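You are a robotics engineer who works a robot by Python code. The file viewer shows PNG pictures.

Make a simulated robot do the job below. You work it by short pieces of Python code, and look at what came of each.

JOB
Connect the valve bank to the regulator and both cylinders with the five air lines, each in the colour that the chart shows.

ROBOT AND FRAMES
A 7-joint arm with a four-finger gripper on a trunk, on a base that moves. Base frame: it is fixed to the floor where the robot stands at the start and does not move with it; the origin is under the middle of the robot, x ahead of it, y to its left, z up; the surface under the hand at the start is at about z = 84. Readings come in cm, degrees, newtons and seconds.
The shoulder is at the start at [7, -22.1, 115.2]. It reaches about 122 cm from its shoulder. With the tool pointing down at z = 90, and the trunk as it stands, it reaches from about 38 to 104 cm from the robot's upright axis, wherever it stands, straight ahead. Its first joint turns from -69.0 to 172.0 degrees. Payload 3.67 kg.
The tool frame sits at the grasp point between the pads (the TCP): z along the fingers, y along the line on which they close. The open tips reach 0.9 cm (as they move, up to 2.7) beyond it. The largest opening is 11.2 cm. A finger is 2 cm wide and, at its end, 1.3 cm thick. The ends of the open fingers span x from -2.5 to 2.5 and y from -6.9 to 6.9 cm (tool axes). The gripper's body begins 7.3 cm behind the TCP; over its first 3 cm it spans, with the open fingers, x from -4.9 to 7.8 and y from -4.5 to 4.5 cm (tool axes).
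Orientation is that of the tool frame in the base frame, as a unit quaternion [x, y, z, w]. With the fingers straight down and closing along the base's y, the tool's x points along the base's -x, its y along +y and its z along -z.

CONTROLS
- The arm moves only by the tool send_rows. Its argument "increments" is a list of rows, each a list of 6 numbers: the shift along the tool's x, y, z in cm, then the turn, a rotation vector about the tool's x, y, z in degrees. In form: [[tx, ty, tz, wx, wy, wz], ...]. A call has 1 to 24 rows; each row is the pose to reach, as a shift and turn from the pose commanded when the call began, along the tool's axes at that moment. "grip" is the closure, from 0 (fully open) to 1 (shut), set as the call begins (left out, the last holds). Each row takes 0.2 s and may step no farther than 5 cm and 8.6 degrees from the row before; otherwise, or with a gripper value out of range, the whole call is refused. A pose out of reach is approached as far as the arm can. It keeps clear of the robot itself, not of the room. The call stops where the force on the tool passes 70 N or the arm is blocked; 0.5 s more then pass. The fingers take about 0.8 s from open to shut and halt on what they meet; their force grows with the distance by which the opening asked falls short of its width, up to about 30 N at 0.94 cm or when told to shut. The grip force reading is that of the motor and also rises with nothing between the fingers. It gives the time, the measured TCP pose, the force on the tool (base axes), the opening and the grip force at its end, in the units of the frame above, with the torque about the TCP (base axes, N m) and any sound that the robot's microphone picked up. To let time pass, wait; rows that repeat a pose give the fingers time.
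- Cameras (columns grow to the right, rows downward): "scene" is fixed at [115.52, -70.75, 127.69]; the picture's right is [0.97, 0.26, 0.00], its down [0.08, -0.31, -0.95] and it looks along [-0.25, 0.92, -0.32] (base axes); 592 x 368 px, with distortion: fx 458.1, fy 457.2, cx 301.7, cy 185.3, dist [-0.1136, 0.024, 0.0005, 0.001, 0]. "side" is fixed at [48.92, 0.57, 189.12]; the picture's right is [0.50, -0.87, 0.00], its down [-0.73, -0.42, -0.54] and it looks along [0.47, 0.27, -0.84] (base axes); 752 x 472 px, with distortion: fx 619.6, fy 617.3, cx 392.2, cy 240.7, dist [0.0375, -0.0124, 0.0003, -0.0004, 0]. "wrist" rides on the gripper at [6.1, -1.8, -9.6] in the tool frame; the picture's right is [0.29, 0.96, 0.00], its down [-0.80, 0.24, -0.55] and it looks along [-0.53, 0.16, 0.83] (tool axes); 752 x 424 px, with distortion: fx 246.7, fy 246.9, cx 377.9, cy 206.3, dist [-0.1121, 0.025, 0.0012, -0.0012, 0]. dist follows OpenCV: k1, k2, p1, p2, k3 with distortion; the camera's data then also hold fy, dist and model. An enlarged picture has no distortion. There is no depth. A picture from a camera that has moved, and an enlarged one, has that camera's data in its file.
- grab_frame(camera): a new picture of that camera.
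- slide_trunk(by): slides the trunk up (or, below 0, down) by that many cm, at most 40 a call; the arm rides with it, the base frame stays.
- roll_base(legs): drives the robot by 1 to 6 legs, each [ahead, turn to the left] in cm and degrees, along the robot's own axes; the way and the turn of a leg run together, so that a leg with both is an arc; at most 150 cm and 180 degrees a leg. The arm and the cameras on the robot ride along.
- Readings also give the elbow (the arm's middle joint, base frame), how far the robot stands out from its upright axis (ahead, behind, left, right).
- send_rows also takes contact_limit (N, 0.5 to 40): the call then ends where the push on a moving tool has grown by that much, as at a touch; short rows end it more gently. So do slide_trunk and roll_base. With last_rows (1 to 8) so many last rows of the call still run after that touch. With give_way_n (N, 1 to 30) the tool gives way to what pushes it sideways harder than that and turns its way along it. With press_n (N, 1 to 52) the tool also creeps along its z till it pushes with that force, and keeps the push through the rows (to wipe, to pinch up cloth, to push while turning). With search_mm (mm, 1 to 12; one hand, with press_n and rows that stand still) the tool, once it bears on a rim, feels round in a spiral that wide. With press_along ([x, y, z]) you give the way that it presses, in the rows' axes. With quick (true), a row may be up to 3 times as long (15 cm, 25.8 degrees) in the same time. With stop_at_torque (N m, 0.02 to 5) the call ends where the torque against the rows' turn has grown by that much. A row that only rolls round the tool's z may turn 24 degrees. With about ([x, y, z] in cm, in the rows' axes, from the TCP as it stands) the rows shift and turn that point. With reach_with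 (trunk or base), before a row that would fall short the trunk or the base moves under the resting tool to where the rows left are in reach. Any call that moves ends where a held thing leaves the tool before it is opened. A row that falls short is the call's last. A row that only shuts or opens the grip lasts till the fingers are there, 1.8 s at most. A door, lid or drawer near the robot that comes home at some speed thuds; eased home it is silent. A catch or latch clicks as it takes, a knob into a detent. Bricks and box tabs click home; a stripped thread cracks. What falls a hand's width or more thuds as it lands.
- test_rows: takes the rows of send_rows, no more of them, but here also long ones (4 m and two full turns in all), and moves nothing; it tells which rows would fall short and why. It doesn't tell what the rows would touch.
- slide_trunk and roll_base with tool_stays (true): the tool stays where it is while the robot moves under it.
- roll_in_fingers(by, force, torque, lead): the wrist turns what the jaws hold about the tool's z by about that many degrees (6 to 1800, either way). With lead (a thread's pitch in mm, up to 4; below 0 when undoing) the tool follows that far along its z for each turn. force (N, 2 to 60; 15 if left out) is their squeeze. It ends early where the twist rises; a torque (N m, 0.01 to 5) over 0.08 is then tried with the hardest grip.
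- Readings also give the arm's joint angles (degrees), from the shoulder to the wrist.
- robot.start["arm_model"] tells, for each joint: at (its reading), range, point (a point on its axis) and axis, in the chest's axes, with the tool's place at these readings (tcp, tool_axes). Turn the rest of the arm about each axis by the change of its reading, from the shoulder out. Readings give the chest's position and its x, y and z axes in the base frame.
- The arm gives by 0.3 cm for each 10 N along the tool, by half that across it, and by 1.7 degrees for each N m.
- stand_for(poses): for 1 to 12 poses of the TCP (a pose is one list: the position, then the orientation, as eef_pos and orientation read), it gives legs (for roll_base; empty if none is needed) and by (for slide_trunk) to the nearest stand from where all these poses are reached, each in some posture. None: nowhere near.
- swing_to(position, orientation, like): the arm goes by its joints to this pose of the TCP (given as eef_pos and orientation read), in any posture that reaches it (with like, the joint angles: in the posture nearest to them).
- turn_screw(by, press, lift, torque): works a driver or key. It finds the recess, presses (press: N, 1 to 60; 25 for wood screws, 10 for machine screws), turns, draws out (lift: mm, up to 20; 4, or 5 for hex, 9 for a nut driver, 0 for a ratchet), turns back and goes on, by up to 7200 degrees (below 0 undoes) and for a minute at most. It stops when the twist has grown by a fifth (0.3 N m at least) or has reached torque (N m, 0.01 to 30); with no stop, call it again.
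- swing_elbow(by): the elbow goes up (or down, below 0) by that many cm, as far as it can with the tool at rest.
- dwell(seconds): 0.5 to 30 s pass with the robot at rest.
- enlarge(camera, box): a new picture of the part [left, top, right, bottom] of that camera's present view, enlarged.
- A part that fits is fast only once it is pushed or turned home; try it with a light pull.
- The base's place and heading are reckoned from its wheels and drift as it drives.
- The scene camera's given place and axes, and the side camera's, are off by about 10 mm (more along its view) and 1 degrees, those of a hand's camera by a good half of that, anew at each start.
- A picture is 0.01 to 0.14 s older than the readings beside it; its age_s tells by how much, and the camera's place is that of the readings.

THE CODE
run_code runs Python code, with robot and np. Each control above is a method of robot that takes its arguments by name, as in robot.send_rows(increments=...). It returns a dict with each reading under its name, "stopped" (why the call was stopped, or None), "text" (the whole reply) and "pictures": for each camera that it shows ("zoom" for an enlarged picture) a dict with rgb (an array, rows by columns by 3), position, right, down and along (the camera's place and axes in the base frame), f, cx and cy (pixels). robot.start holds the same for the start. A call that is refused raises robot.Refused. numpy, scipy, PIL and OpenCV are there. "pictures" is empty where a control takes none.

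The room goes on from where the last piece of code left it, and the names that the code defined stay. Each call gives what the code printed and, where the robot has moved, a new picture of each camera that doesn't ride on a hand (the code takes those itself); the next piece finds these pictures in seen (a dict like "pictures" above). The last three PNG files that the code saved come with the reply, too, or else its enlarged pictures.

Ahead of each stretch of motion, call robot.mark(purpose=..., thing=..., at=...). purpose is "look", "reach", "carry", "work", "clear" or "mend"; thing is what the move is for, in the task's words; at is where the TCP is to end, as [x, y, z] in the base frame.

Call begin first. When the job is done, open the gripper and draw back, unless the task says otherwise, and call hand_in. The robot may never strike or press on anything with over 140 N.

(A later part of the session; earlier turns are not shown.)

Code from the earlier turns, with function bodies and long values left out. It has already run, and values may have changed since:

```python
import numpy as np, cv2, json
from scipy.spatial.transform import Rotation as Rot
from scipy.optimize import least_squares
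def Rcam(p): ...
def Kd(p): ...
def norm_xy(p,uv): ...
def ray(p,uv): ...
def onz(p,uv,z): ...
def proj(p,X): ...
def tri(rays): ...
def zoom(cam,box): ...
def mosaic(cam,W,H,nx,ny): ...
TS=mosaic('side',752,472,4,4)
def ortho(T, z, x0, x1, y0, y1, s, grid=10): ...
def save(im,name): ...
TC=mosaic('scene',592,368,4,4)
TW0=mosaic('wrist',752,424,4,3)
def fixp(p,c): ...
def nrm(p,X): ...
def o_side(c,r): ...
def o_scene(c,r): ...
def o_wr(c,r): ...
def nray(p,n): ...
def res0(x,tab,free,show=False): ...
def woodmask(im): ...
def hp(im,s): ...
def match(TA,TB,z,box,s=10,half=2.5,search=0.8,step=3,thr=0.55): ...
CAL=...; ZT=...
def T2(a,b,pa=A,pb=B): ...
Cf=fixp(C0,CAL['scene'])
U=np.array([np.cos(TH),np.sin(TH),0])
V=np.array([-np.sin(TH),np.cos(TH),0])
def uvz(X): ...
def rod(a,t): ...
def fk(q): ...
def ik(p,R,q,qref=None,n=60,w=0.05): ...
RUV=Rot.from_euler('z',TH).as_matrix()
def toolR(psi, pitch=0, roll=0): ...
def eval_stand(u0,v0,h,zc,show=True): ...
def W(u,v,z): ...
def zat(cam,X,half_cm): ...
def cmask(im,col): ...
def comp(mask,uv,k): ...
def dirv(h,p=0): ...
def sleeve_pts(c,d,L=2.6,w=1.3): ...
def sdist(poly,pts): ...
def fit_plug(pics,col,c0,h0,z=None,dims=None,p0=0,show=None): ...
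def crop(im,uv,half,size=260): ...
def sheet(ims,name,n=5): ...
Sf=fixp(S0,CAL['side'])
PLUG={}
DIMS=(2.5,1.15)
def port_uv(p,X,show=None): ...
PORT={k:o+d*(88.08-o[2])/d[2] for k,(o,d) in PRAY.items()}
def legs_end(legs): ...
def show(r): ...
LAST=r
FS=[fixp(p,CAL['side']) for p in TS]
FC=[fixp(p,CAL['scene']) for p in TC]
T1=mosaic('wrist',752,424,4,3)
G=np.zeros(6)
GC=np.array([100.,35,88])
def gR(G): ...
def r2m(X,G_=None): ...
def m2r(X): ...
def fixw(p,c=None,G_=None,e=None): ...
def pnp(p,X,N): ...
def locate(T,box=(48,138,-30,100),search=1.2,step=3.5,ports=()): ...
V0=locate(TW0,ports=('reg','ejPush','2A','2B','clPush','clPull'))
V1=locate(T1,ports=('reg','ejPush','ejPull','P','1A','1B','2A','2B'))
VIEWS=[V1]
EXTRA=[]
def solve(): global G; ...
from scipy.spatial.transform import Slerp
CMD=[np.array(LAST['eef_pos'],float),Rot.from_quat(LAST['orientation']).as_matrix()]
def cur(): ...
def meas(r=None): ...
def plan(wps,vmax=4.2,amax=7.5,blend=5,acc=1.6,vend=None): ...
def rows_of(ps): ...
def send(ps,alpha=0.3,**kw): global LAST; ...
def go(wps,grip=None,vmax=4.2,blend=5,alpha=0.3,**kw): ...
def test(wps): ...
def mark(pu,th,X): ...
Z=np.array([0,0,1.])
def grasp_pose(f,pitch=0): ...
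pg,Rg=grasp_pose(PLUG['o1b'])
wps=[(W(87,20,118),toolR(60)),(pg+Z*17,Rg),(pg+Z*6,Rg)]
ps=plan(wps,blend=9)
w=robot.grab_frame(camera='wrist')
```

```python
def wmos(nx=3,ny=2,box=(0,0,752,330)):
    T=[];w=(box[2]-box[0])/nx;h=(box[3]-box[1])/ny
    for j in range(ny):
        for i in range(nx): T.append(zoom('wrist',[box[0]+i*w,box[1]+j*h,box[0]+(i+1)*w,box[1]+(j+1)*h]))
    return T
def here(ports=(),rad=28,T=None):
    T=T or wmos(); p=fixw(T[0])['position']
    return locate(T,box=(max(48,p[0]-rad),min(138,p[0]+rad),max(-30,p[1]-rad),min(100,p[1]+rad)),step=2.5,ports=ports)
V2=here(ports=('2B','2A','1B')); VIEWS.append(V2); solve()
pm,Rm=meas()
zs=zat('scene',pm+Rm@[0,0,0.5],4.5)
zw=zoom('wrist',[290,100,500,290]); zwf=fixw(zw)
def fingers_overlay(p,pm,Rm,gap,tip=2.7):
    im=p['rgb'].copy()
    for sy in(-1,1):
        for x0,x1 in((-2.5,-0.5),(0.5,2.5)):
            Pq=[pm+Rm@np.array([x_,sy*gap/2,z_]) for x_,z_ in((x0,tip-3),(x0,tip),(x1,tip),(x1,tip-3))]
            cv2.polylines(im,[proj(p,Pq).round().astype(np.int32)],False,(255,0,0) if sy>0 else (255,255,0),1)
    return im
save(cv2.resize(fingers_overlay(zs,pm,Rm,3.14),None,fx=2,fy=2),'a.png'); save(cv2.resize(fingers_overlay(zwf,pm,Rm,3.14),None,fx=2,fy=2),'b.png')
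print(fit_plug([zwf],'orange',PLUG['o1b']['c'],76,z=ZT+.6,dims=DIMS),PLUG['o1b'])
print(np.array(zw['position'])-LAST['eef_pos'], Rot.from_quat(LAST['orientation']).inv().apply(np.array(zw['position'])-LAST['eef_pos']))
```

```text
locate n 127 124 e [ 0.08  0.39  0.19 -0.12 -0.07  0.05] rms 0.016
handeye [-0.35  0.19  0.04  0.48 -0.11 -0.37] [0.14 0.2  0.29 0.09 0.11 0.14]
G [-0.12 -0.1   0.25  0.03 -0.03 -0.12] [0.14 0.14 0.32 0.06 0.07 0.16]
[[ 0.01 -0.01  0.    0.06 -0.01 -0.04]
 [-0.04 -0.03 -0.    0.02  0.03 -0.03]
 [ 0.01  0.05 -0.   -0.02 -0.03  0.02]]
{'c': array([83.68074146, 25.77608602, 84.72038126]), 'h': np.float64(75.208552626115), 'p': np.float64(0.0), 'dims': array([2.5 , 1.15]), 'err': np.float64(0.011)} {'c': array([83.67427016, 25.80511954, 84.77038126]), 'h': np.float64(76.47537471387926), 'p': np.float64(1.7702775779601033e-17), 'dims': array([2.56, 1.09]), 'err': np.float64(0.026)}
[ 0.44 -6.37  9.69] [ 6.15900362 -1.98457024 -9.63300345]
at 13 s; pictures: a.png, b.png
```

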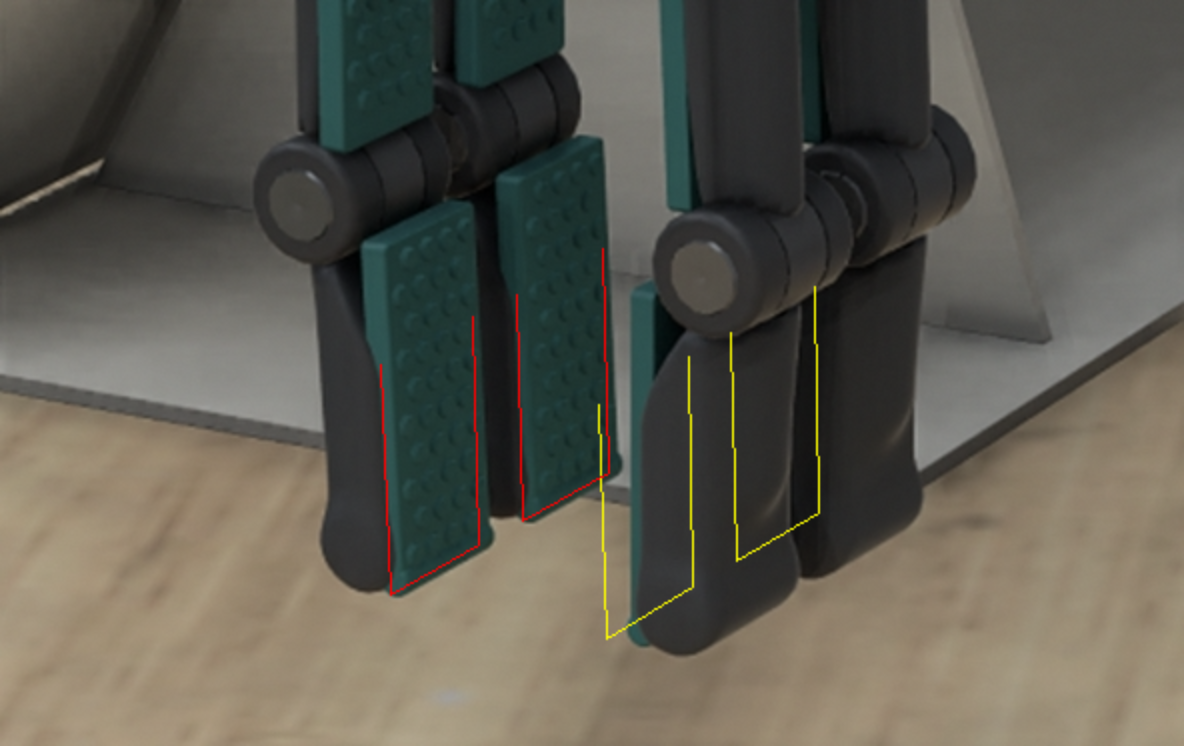

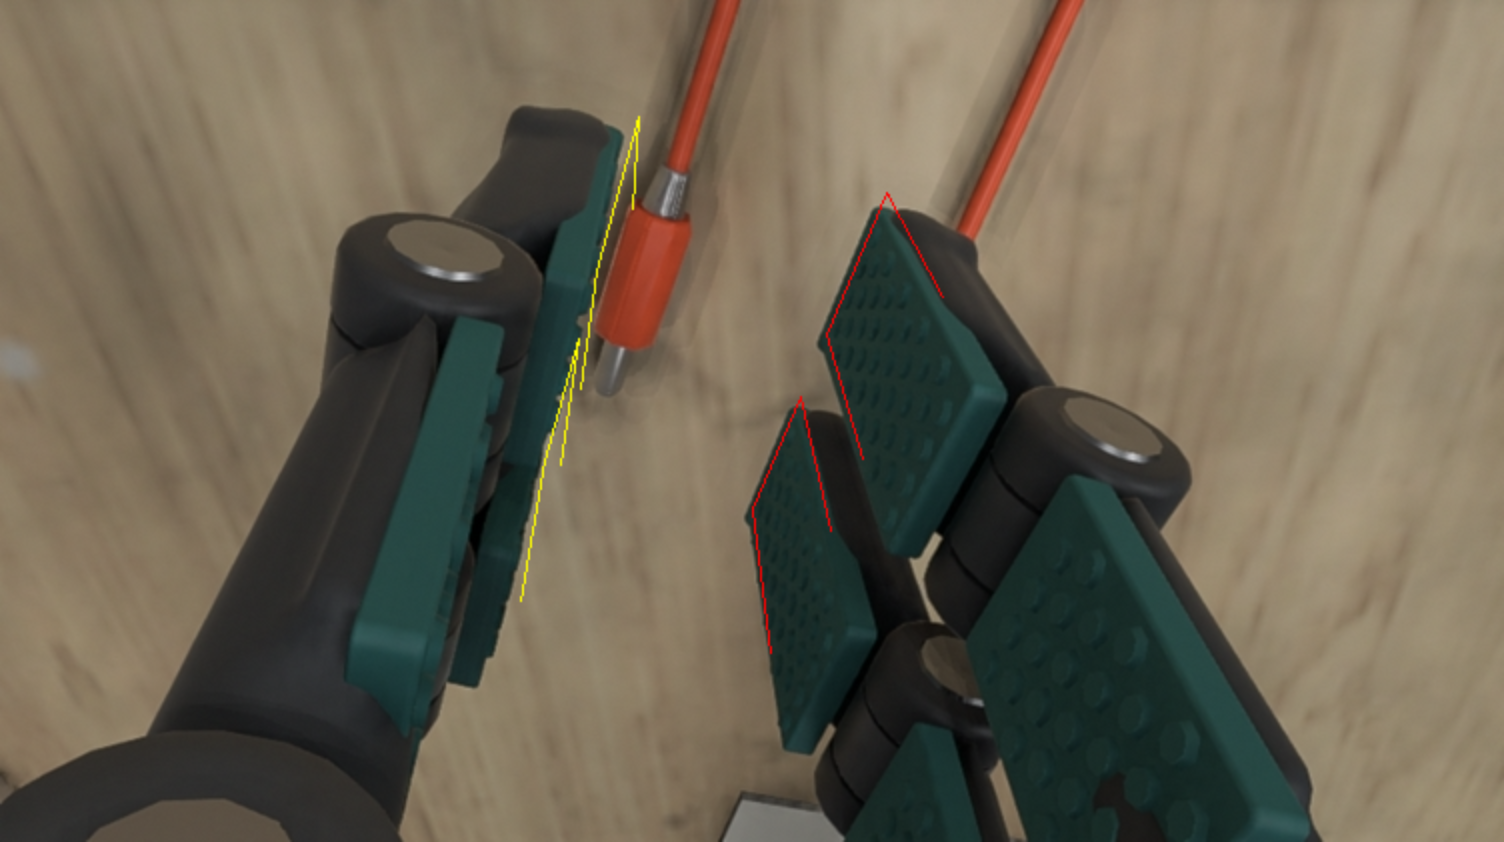

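```python
def grasp_pose(f,pitch=0):
    d=dirv(f['h']); R=toolR(f['h'],pitch); p=f['c']-1.68*d+0.08*R[:,1]; p[2]=ZT+2.86; return p,R
PLUG['o1b']['h']=75.6
pg,Rg=grasp_pose(PLUG['o1b'])
r=go([(pg,Rg)],vmax=2.5)
def grip(g,n=1):
    return send([cur()]*n,grip=g,alpha=0)
r=grip(1.0)
pm,Rm=meas()
zs=zat('scene',pm+Rm@[0,0,1.5],4.5); zw=zoom('wrist',[310,110,480,280]); zwf=fixw(zw)
save(cv2.resize(zs['rgb'],None,fx=1.6,fy=1.6),'a.png'); save(cv2.resize(zw['rgb'],None,fx=1.6,fy=1.6),'b.png')
```

```text
err [-0.07 -0.14  0.05] [0.21 0.11 0.15]
   ["joints allow a turn about the tool's z of: [340.0, -190.0]"]
t 14.7 pos [83.27, 24.11, 86.8] uvz [86.02 10.79 86.8 ] F [-1.4, 0.8, 0.1] gap 3.14 gf 0.0 q [130.4, 15.1, -19.8, 131.5, -67.5, 6.4, -2.9] stopped None
 err [-0.01 -0.08  0.06] [0.15 0.08 0.1 ]
   ['mean force: [-0.06, -0.12, -0.07]', "joints allow a turn about the tool's z of: [340.0, -190.0]"]
t 15.5 pos [83.31, 24.14, 86.82] uvz [86.06 10.81 86.82] F [0.6, -0.6, 0.3] gap 1.2 gf 30.3 q [130.5, 15.2, -19.8, 131.5, -67.5, 6.3, -3.0] stopped None
at 16 s; pictures: scene, side, a.png, b.png
```

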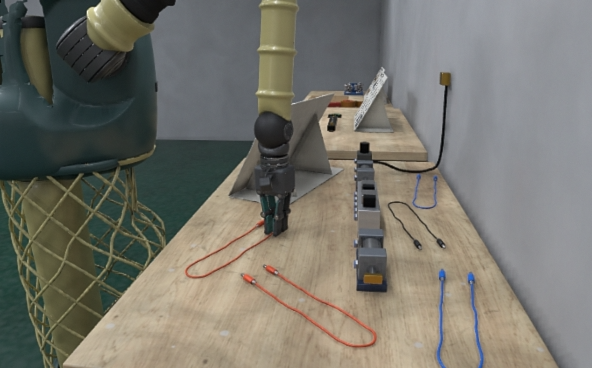

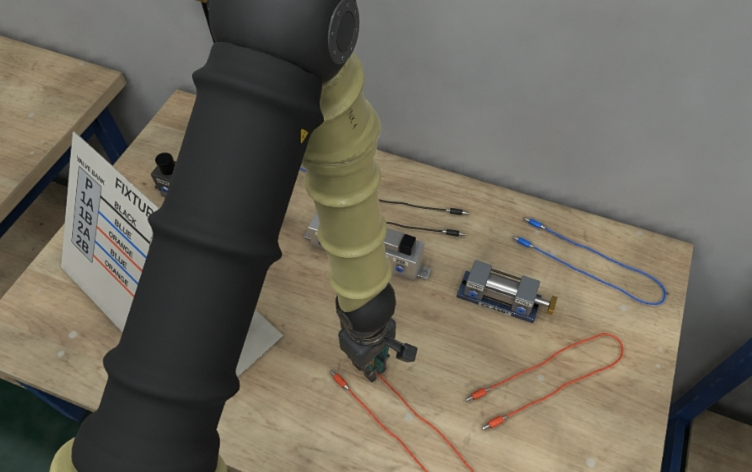

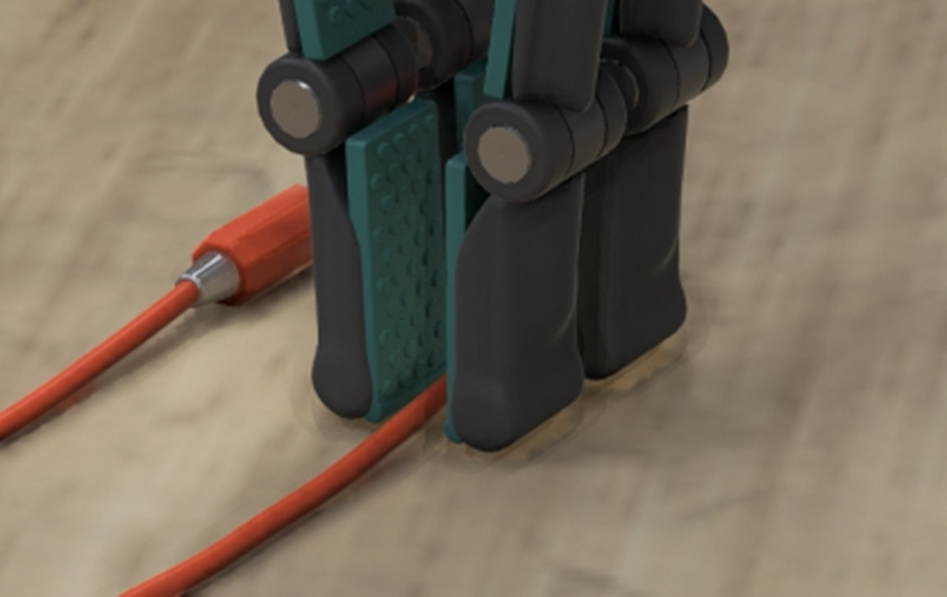

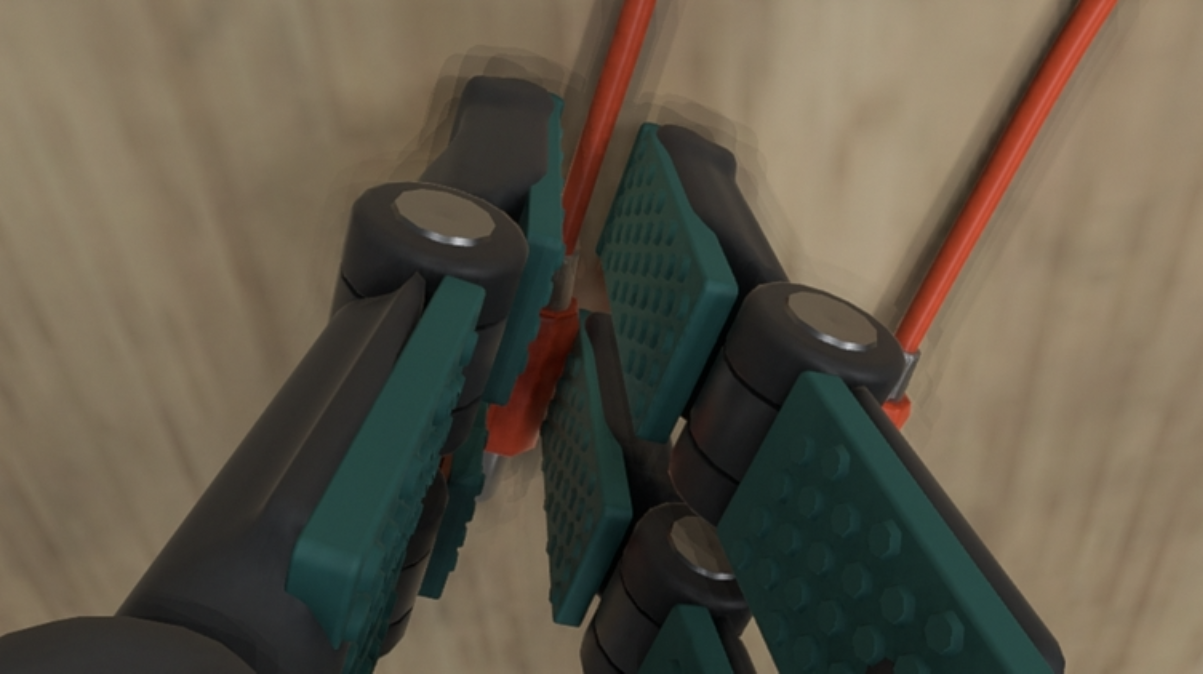

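```python
TIP=np.array([-4.23,-0.08,2.26])
def port_pose(k,back,tip=None,pitch=0,roll=0):
    R=toolR(9.0,pitch,roll); return PORT[k]-U*back-R@(TIP if tip is None else tip),R
pp,Rp=port_pose('2B',1.2)
p0,R0_=cur()
mark('carry','orange air line to valve bank 2B',port_pose('2B',-1.2)[0])
r=go([(p0+Z*4.5,R0_),(pp-U*3+Z*0.8,Rp),(pp,Rp,1.5)],vmax=3,blend=3)
def look(k,half=3.2):
    global zs,zw,zwf
    zs=zat('scene',PORT[k]-U*1.6,half)
    zw=zoom('wrist',[345,185,425,265]); zwf=fixw(zw)
    save(cv2.resize(zs['rgb'],None,fx=1.6,fy=1.6),'a.png'); save(cv2.resize(zw['rgb'],None,fx=1.6,fy=1.6),'b.png')
look('2B')
```

```text
err [ 0.   -0.04 -0.02] [-0.08 -0.04  0.17]
   ["joints allow a turn about the tool's z of: [240.0, -230.0]"]
t 18.8 pos [95.94, 27.87, 90.08] uvz [99.12 12.52 90.08] F [-0.2, -0.5, -0.2] gap 1.2 gf 29.4 q [134.3, 24.5, -11.1, 116.3, -32.9, -16.0, 26.8] stopped None
at 19 s; pictures: scene, side, a.png, b.png
```

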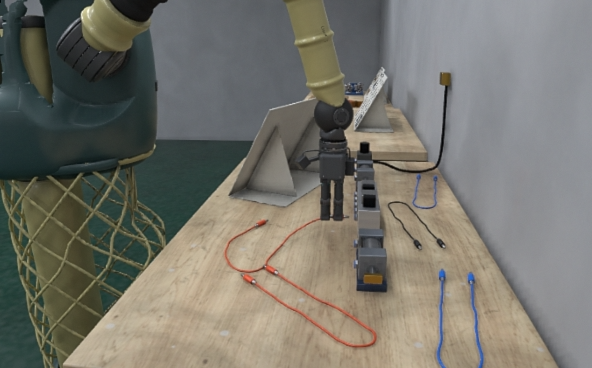

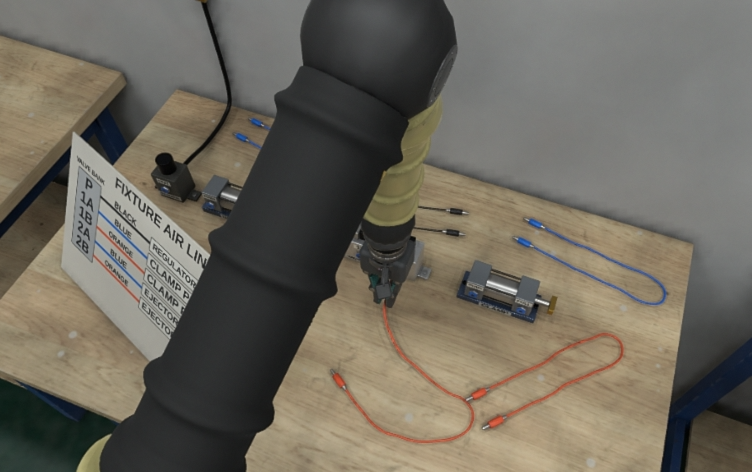

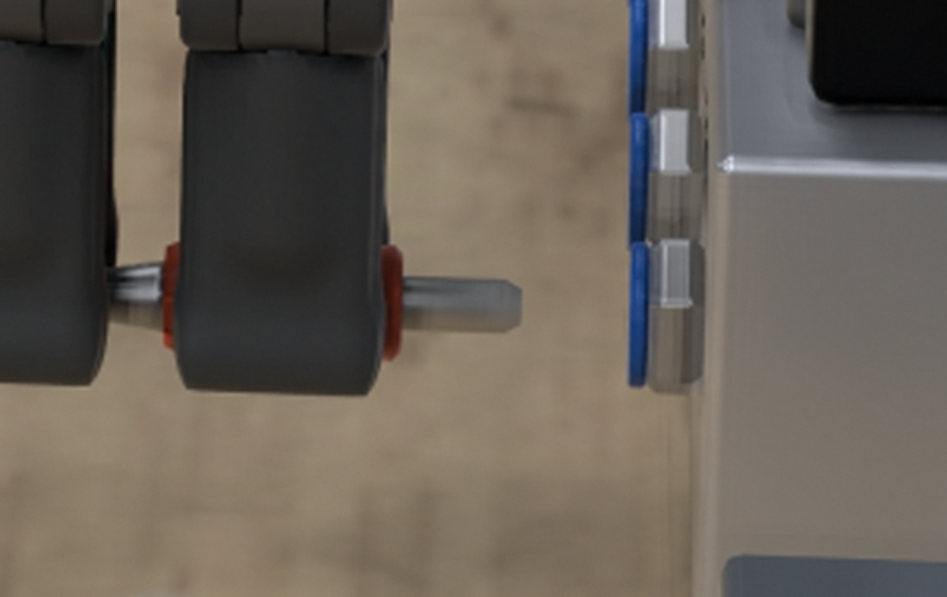

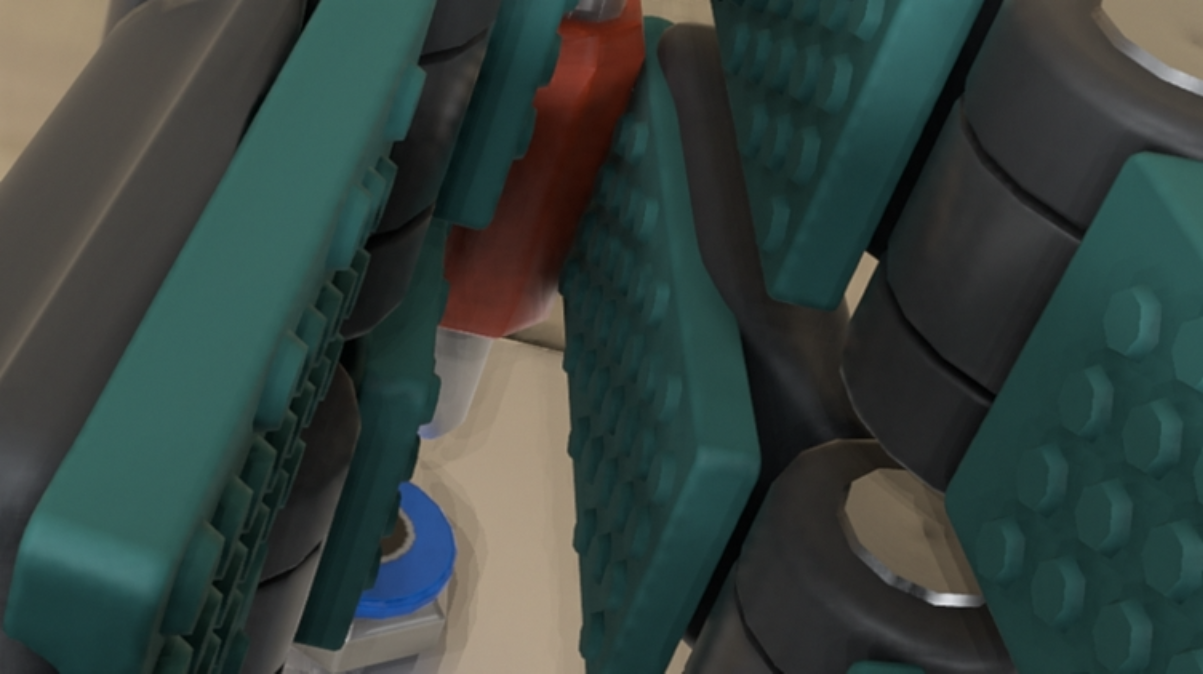

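```python
def ring(c,d,r,n=40):
    e1=np.cross(Z,d);e1/=np.linalg.norm(e1);e2=np.cross(d,e1);a=np.linspace(0,2*np.pi,n); return c+r*(np.outer(np.cos(a),e1)+np.outer(np.sin(a),e2))
def ov(p,k,tip,d,fx=1.6):
    im=cv2.resize(p['rgb'],None,fx=fx,fy=fx,interpolation=cv2.INTER_CUBIC)
    def pl(X,col,hull=False):
        q=((proj(p,X)+0.5)*fx-0.5).astype(np.float32)
        if hull:q=cv2.convexHull(q)
        cv2.polylines(im,[(q*16).round().astype(np.int32)],True,col,1,cv2.LINE_AA,4)
    pl(ring(PORT[k],U,0.8),(255,0,0));pl(ring(PORT[k],U,0.42),(255,0,0))
    pl(np.vstack([ring(tip,d,0.2),ring(tip-0.18*d,d,0.3),ring(tip-1.3*d,d,0.3)]),(0,255,0),True)
    pl(sleeve_pts(tip-2.55*d,d,2.5,1.2),(255,255,0),True)
    return im
V3=here(ports=('P','1A')); VIEWS.append(V3); solve()
zwl=fixw(zw); 
def pose_from(v,p):
    e,_=pnp(v['p'],v['X'],v['N']); return fixw(p,e=e)
zwl=pose_from(V3,zw)
o,d=ray(zs,(521/1.6,306/1.6)); t=(PORT['2B']@V-o@V)/(d@V); tipm=o+t*d; print('tip',uvz(tipm),'port',uvz(PORT['2B']))
pm,Rm=meas(); print(Rm.T@(tipm-pm))
save(ov(zs,'2B',tipm,U),'a.png'); save(ov(zwl,'2B',tipm,U),'b.png')
```

```text
locate n 105 105 e [ 0.29 -0.06 -0.06 -0.06  0.03 -0.12] rms 0.017
handeye [-0.3   0.06 -0.14  0.46 -0.11 -0.32] [0.09 0.18 0.27 0.09 0.1  0.11]
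G [-0.05  0.09  0.17  0.06 -0.   -0.22] [0.09 0.09 0.32 0.05 0.06 0.12]
[[ 0.01 -0.    0.01  0.09  0.01 -0.06]
 [-0.12 -0.06  0.01  0.02  0.02  0.03]
 [ 0.02  0.06 -0.   -0.03 -0.06  0.06]
 [ 0.08  0.01 -0.02 -0.02  0.   -0.07]]
tip [103.29060529  12.40969931  88.14929089] port [104.40268333  12.40969931  88.08      ]
[-4.2348573  -0.22903641  2.09585612]
at 19 s; pictures: a.png, b.png
```

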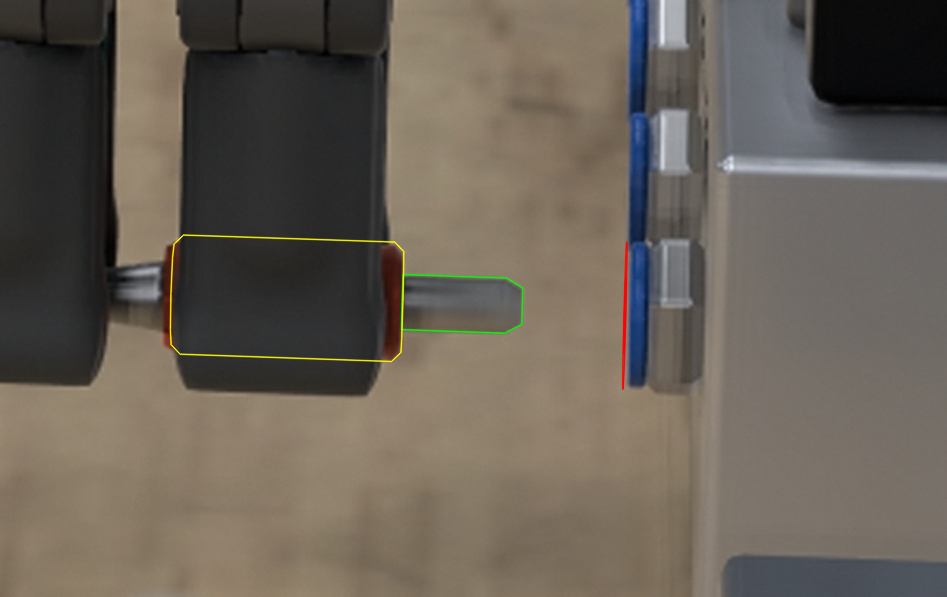

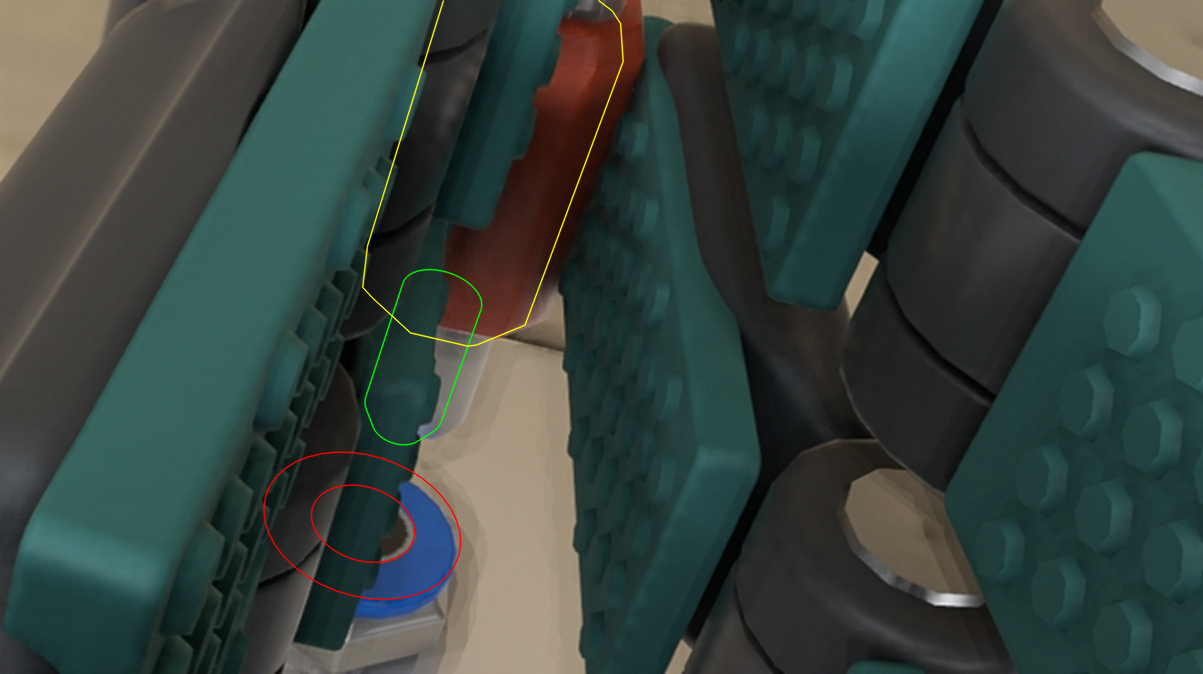

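```python
for k in PORT: PORT[k]=PORT[k]+U*0.05
def push(corr,dist,limit=25,extra=0.15):
    p0,R0_=cur(); a=p0+corr+U*max(dist-0.35,0.05); b=p0+corr+U*(dist+1.3+extra)
    ps=plan([(a,R0_,0.5),(b,R0_,0.35)],blend=0.1)
    r=send(ps,alpha=0,contact_limit=limit); return r
mark('work','orange air line into valve bank 2B',port_pose('2B',-1.3)[0])
r=push(-0.17*V,1.16)
print(r['text']); look('2B')
```

```text
err [-0.49 -0.06  0.12] [-0.2   0.3   0.23]
   ["joints allow a turn about the tool's z of: [230.0, -230.0]"]
t 20.5 pos [98.06, 28.01, 90.21] uvz [101.23  12.33  90.21] F [-13.0, -3.1, 0.8] gap 1.2 gf 29.8 q [133.5, 25.8, -9.8, 113.0, -32.4, -19.3, 25.6] stopped None
clock: 20.5
eef_pos: [98.06, 28.01, 90.21]
orientation: [-0.082, 0.997, -0.002, -0.003]
wrist_force: [-13.0, -3.1, 0.8]
torque: [-0.03, 0.21, 0.0]
finger_gap: 1.2
gripper_force: 29.8
joint angles: [133.5, 25.8, -9.8, 113.0, -32.4, -19.3, 25.6]
elbow: [82.12, 19.31, 156.69]
joints allow a turn about the tool's z of: [230.0, -230.0]
trunk travel left (down, up): [-72.0, 12.0]
robot x, y, heading: [22.17, 37.14, 30.0]
stands out: [67.2, 28.0, 30.0, 53.5]
chest position: [21.96, 37.3, 127.19]
chest axes: [[0.8689, 0.495, 0.0007], [-0.495, 0.8689, 0.0001], [-0.0006, -0.0005, 1.0]]
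at 21 s; pictures: scene, side, a.png, b.png
```

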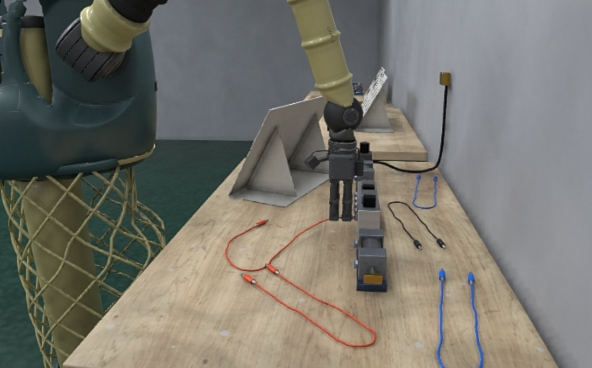

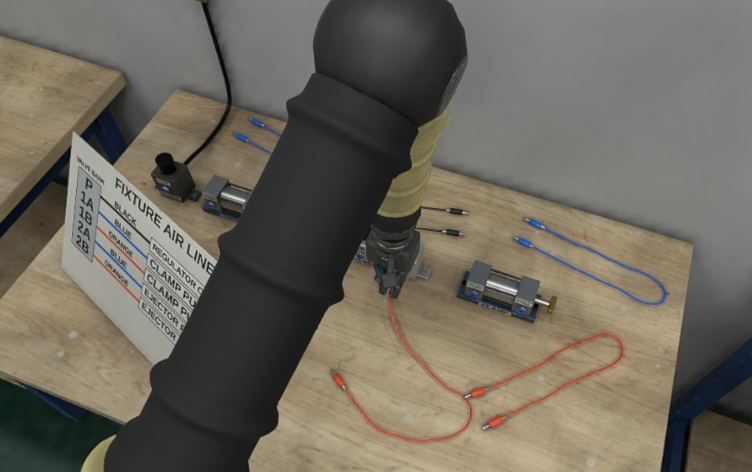

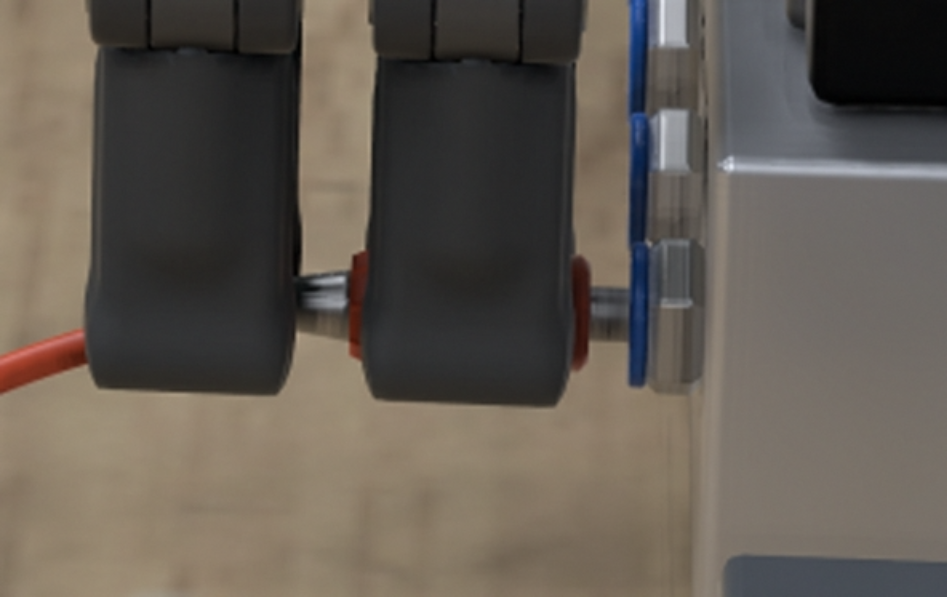

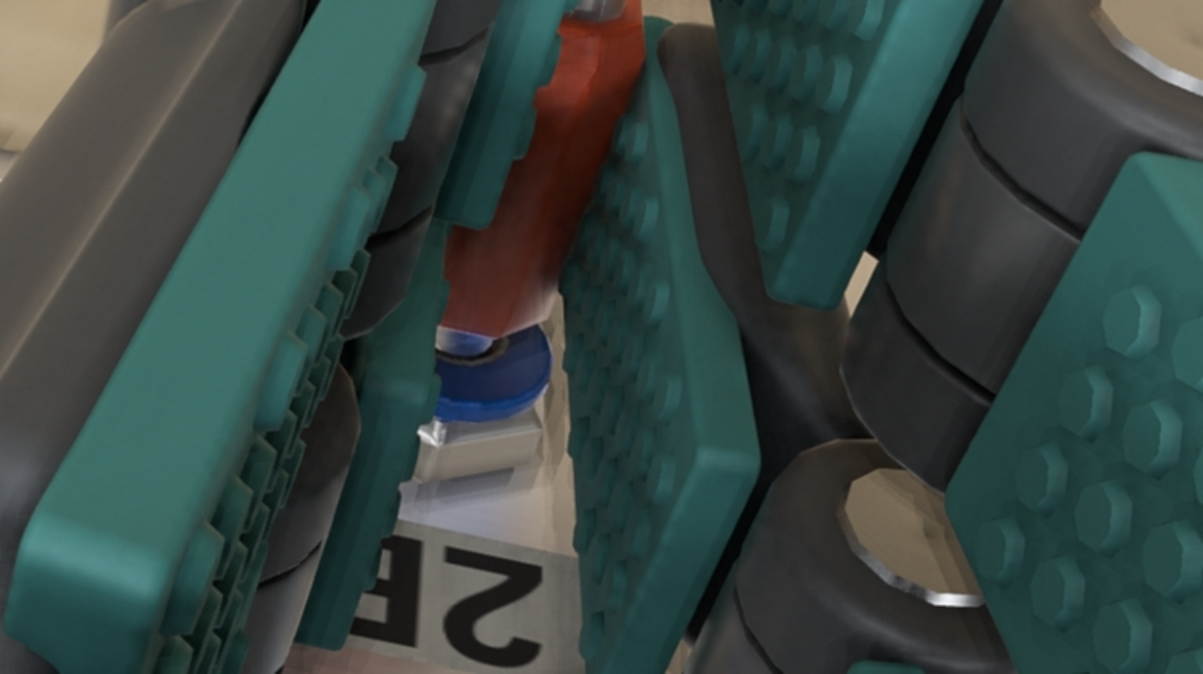

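```python
p0,R0_=cur()
r=send([(p0+U*d_,R0_) for d_ in (0.15,0.3,0.45,0.6)],alpha=0,contact_limit=20)
print(r['text']); look('2B')
```

```text
err [-0.69  0.    0.06] [-0.22  0.53  0.23]
   ["joints allow a turn about the tool's z of: [230.0, -230.0]", 'heard: snap']
t 21.5 pos [98.45, 28.14, 90.15] uvz [101.64  12.39  90.15] F [-17.1, -3.1, 1.6] gap 1.2 gf 29.9 q [133.3, 26.0, -9.5, 112.3, -32.2, -20.0, 25.4] stopped None
clock: 21.5
eef_pos: [98.45, 28.14, 90.15]
orientation: [-0.082, 0.997, -0.002, -0.005]
wrist_force: [-17.1, -3.1, 1.6]
torque: [-0.05, 0.3, -0.01]
finger_gap: 1.2
gripper_force: 29.9
joint angles: [133.3, 26.0, -9.5, 112.3, -32.2, -20.0, 25.4]
elbow: [82.28, 18.99, 156.46]
joints allow a turn about the tool's z of: [230.0, -230.0]
trunk travel left (down, up): [-72.0, 12.0]
robot x, y, heading: [22.18, 37.14, 30.0]
stands out: [67.7, 28.0, 30.0, 53.7]
chest position: [21.95, 37.3, 127.19]
chest axes: [[0.8688, 0.4951, 0.0009], [-0.4951, 0.8688, 0.0001], [-0.0007, -0.0005, 1.0]]
heard: snap
at 22 s; pictures: scene, side, a.png, b.png
```

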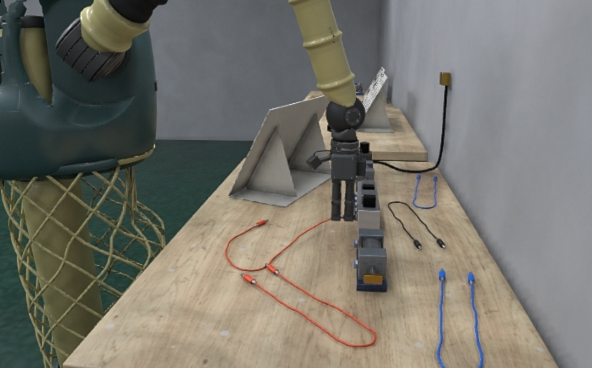

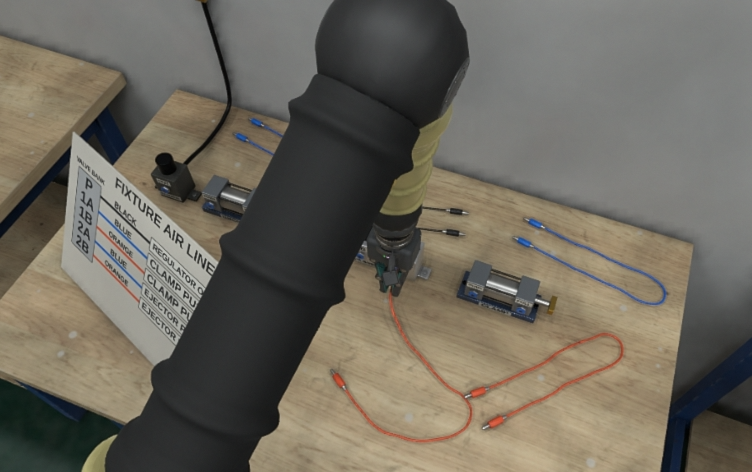

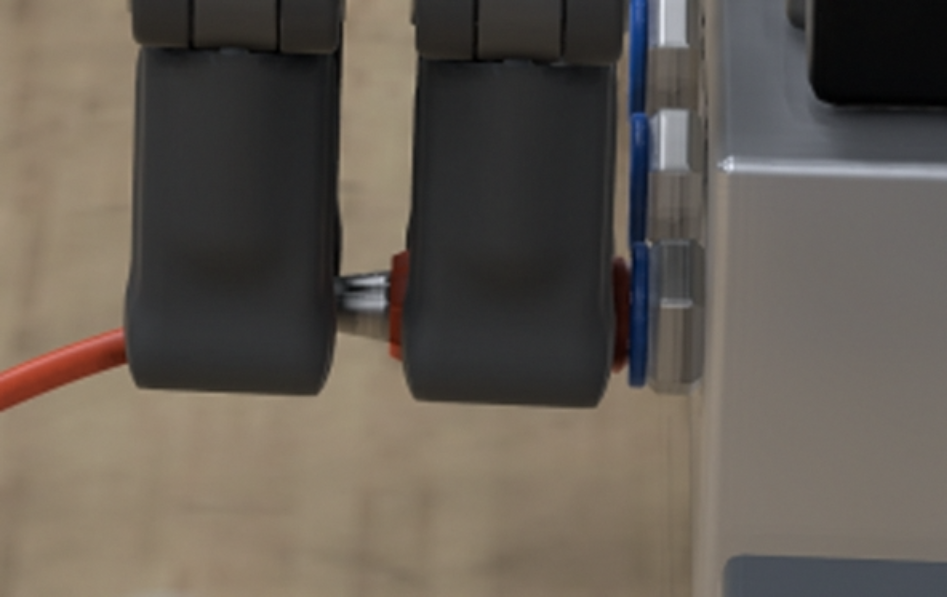

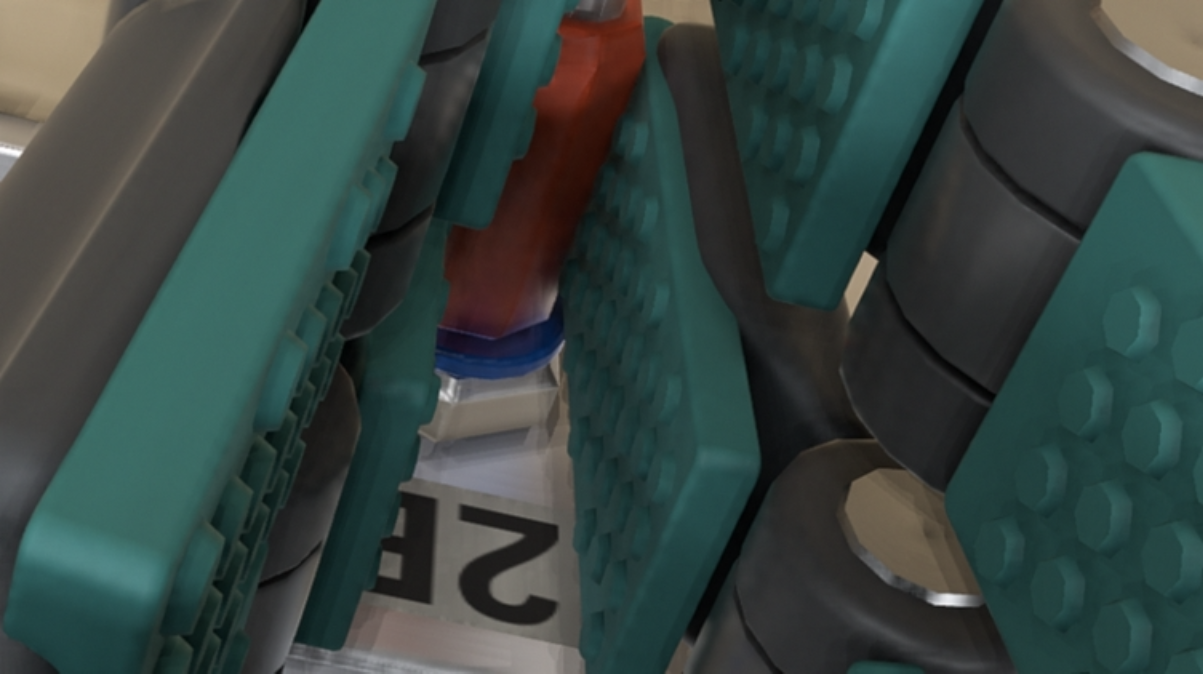

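```python
def tug(pull=0.17):
    p0,R0_=cur(); over=(p0-meas()[0])@U
    r=send([(p0-U*(over+pull)*f,R0_) for f in (0.5,1)],alpha=0); print('pull N',round(np.array(r['wrist_force'])@U,1)); return r
r=tug()
def find(k,col,c0=None,h0=None,cams=('side','scene'),z='tab',name='a.png'):
    c0=PLUG[k]['c'] if c0 is None else np.array(c0); h0=PLUG[k]['h'] if h0 is None else h0; sh=[]
    f=fit_plug([zat(c,c0,4.5) for c in cams],col,c0,h0,z=ZT+0.6 if z=='tab' else z,dims=DIMS,show=sh); sheet(sh,name); print(k,uvz(f['c']).round(2),round(f['h'],1),round(f['p'],1),f['err']); PLUG[k]=f; return f
f=find('o1a','orange',h0=70)
z_=zat('scene',PORT['2B']-U*1.6,3.2); save(z_['rgb'],'b.png')
```

```text
err [0.15 0.01 0.03] [-0.17 -0.04  0.  ]
   ["joints allow a turn about the tool's z of: [230.0, -230.0]"]
t 22.3 pos [98.43, 28.14, 90.12] uvz [101.62  12.4   90.12] F [1.6, -1.8, -1.0] gap 1.2 gf 30.4 q [133.5, 25.6, -9.9, 112.9, -32.2, -18.8, 25.7] stopped None
pull N 1.3
o1a [81.74 14.81 84.72] 67.0 0.0 0.018
at 22 s; pictures: scene, side, a.png, b.png
```

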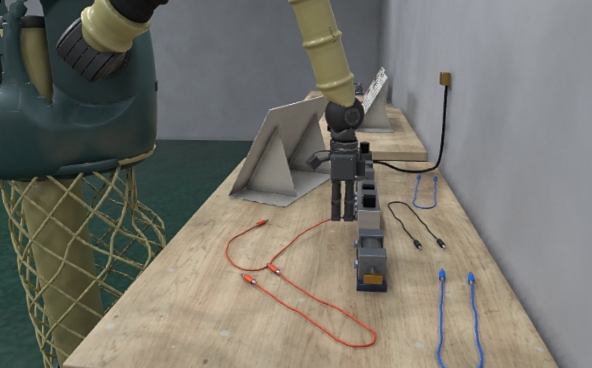

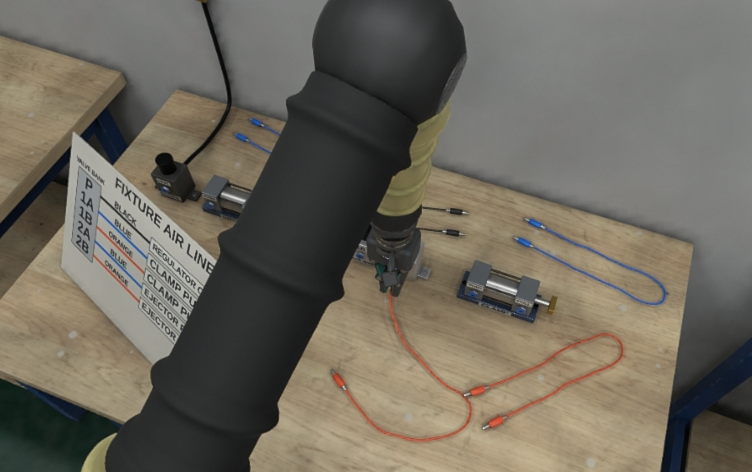

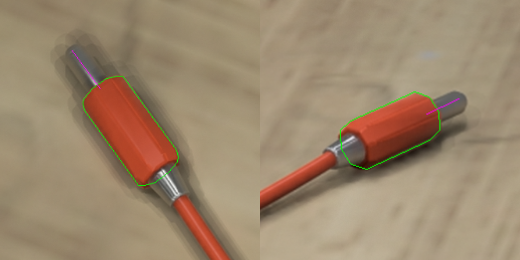

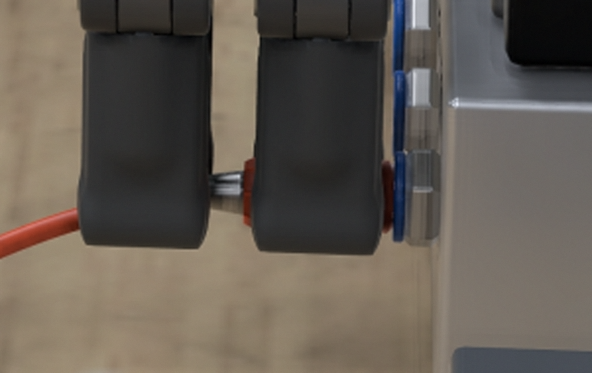

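```python
from scipy.spatial import cKDTree
def quad(a,b,c,d,s=0.5):
    a,b,c,d=[np.array(t,float) for t in(a,b,c,d)]; n=int(max(np.linalg.norm(b-a),np.linalg.norm(c-d))/s)+2; m=int(max(np.linalg.norm(d-a),np.linalg.norm(c-b))/s)+2
    S,T=np.meshgrid(np.linspace(0,1,n),np.linspace(0,1,m)); S=S.reshape(-1,1);T=T.reshape(-1,1); return (1-T)*((1-S)*a+S*b)+T*((1-S)*d+S*c)
def boxc(u0,u1,v0,v1,z1,z0=84.1):
    c=lambda u,v,z:W(u,v,z)
    return np.vstack([quad(c(u0,v0,z1),c(u1,v0,z1),c(u1,v1,z1),c(u0,v1,z1),.3)]+[quad(c(*a,z0),c(*b,z0),c(*b,z1),c(*a,z1),.3) for a,b in(((u0,v0),(u1,v0)),((u1,v0),(u1,v1)),((u1,v1),(u0,v1)),((u0,v1),(u0,v0)))])
tn,tf,bn,bf=np.array([76.47,41.67,110.55]),np.array([85.45,82.71,110.3]),np.array([62.11,44.86,84.3]),np.array([70.9,86.01,84.3])
def gus(foot,fr):
    b=bn+(bf-bn)*fr; t=b+(tn-bn)*0.82; return quad(b,foot,t,t)
print('valve top',uvz(T2((357,228),(404,228),Cf,Sf)[0]))
OBS={'chart':np.vstack([quad(bn,bf,tf,tn),gus([81.19,49.79,84.3],.21),gus([86.49,74.59,84.3],.81),quad(bn,bf,[89.43,82.31,84.3],[80.55,40.94,84.3])]),
'wall':quad(W(134.2,-45,84),W(134.2,85,84),W(134.2,85,150),W(134.2,-45,150),0.7),
'valve':np.vstack([boxc(105.25,110.3,9.7,31.2,91.3),boxc(106.2,109.5,10.5,26.5,94.3)]),
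'clamp':np.vstack([boxc(105.25,109.8,-12.7,-0.4,91.3),boxc(106,109,-17,-12.7,89.5)]),
'ej':np.vstack([boxc(105.25,109.8,42.2,54.4,91.3),boxc(106,109,38,42.2,89.5)]),
'reg':np.vstack([boxc(105.25,110.3,60.6,65.8,91.8),boxc(106.1,109.3,61.6,64.8,94.6)]),
'hose':np.vstack([np.linspace(W(110,63.3,88),W(122,63.8,85.5),30),np.linspace(W(122,63.8,85.5),W(132,63.8,87),30),np.linspace(W(132,63.8,87),W(133,63.6,114),50),boxc(131.6,134,62.4,65.5,118,114)])}
TREE={k:cKDTree(v) for k,v in OBS.items()}
def boxp(x0,x1,y0,y1,z0,z1,s=0.7):
    g=np.stack(np.meshgrid(*[np.linspace(a,b,int((b-a)/s)+2) for a,b in((x0,x1),(y0,y1),(z0,z1))],indexing='ij'),-1)
    m=np.ones(g.shape[:3],bool);m[1:-1,1:-1,1:-1]=False; return g[m]
def handpts(gap):
    h=gap/2
    return np.vstack([boxp(-2.6,2.6,-h-1.4,h+1.4,-2,2.75),boxp(-2.85,2.85,-h-2.3,h+2.3,-7.3,-2),boxp(-3.0,3.0,-4.5,4.5,-14,-7.3),boxp(-4.9,-3,-2.5,2.5,-12,-7.3),boxp(4.5,8.6,-4.2,0.2,-13,-8.5)])
def clear(ps,gap=1.2,every=1):
    q=np.array(LAST['joint angles'],float); Rc=np.array(LAST['chest axes']).T; pc=np.array(LAST['chest position']); H=handpts(gap); best={}
    for i,(p,R) in enumerate(ps):
        q,e=ik(Rc.T@(m2r(p)-pc),Rc.T@gR(G).T@R,q); pts=fk(q)[2]@Rc.T+pc
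        if e>0.3: print('ik',i,e)
        parts={'hand':(p+H@R.T,0),'wrist':(np.array([p-R[:,2]*t for t in(15,17,19)]),4),'ball':(pts[5:6],5.1),'fore':(np.linspace(pts[5],pts[3],25),4.6),'upper':(np.linspace(pts[3],pts[1],25),7.5)}
        for k,t in TREE.items():
            for n,(X,rad) in parts.items():
                d=t.query(X)[0].min()-rad
                if d<best.get(k,(99,))[0]: best[k]=(round(float(d),1),n,i)
    print('clear',{k:v for k,v in best.items() if v[0]<8},'q end',q.round(0),'rows',len(ps))
def leave(up=4.5):
    p0,R0_=cur(); return (p0-R0_[:,2]*up-U*0.6,R0_)
def grasp_pose(f,pitch=0):
    d=dirv(f['h']); R=toolR(f['h'],pitch); p=f['c']-1.72*d+0.06*R[:,1]; p[2]=ZT+2.86; return p,R
pg,Rg=grasp_pose(PLUG['o1a'])
wps=[leave(),(pg+Z*6.5,Rg),(pg,Rg,2.0)]
test(wps); ps=plan(wps,blend=3); clear(ps,3.1)
```

```text
valve top [108.70814934  13.35876741  87.91      ]
every row is in reach
clear {'valve': (1.4, 'hand', 0)} q end [127.   5. -21. 138. -55.  17.  -1.] rows 14
at 22 s; pictures: scene, side
```

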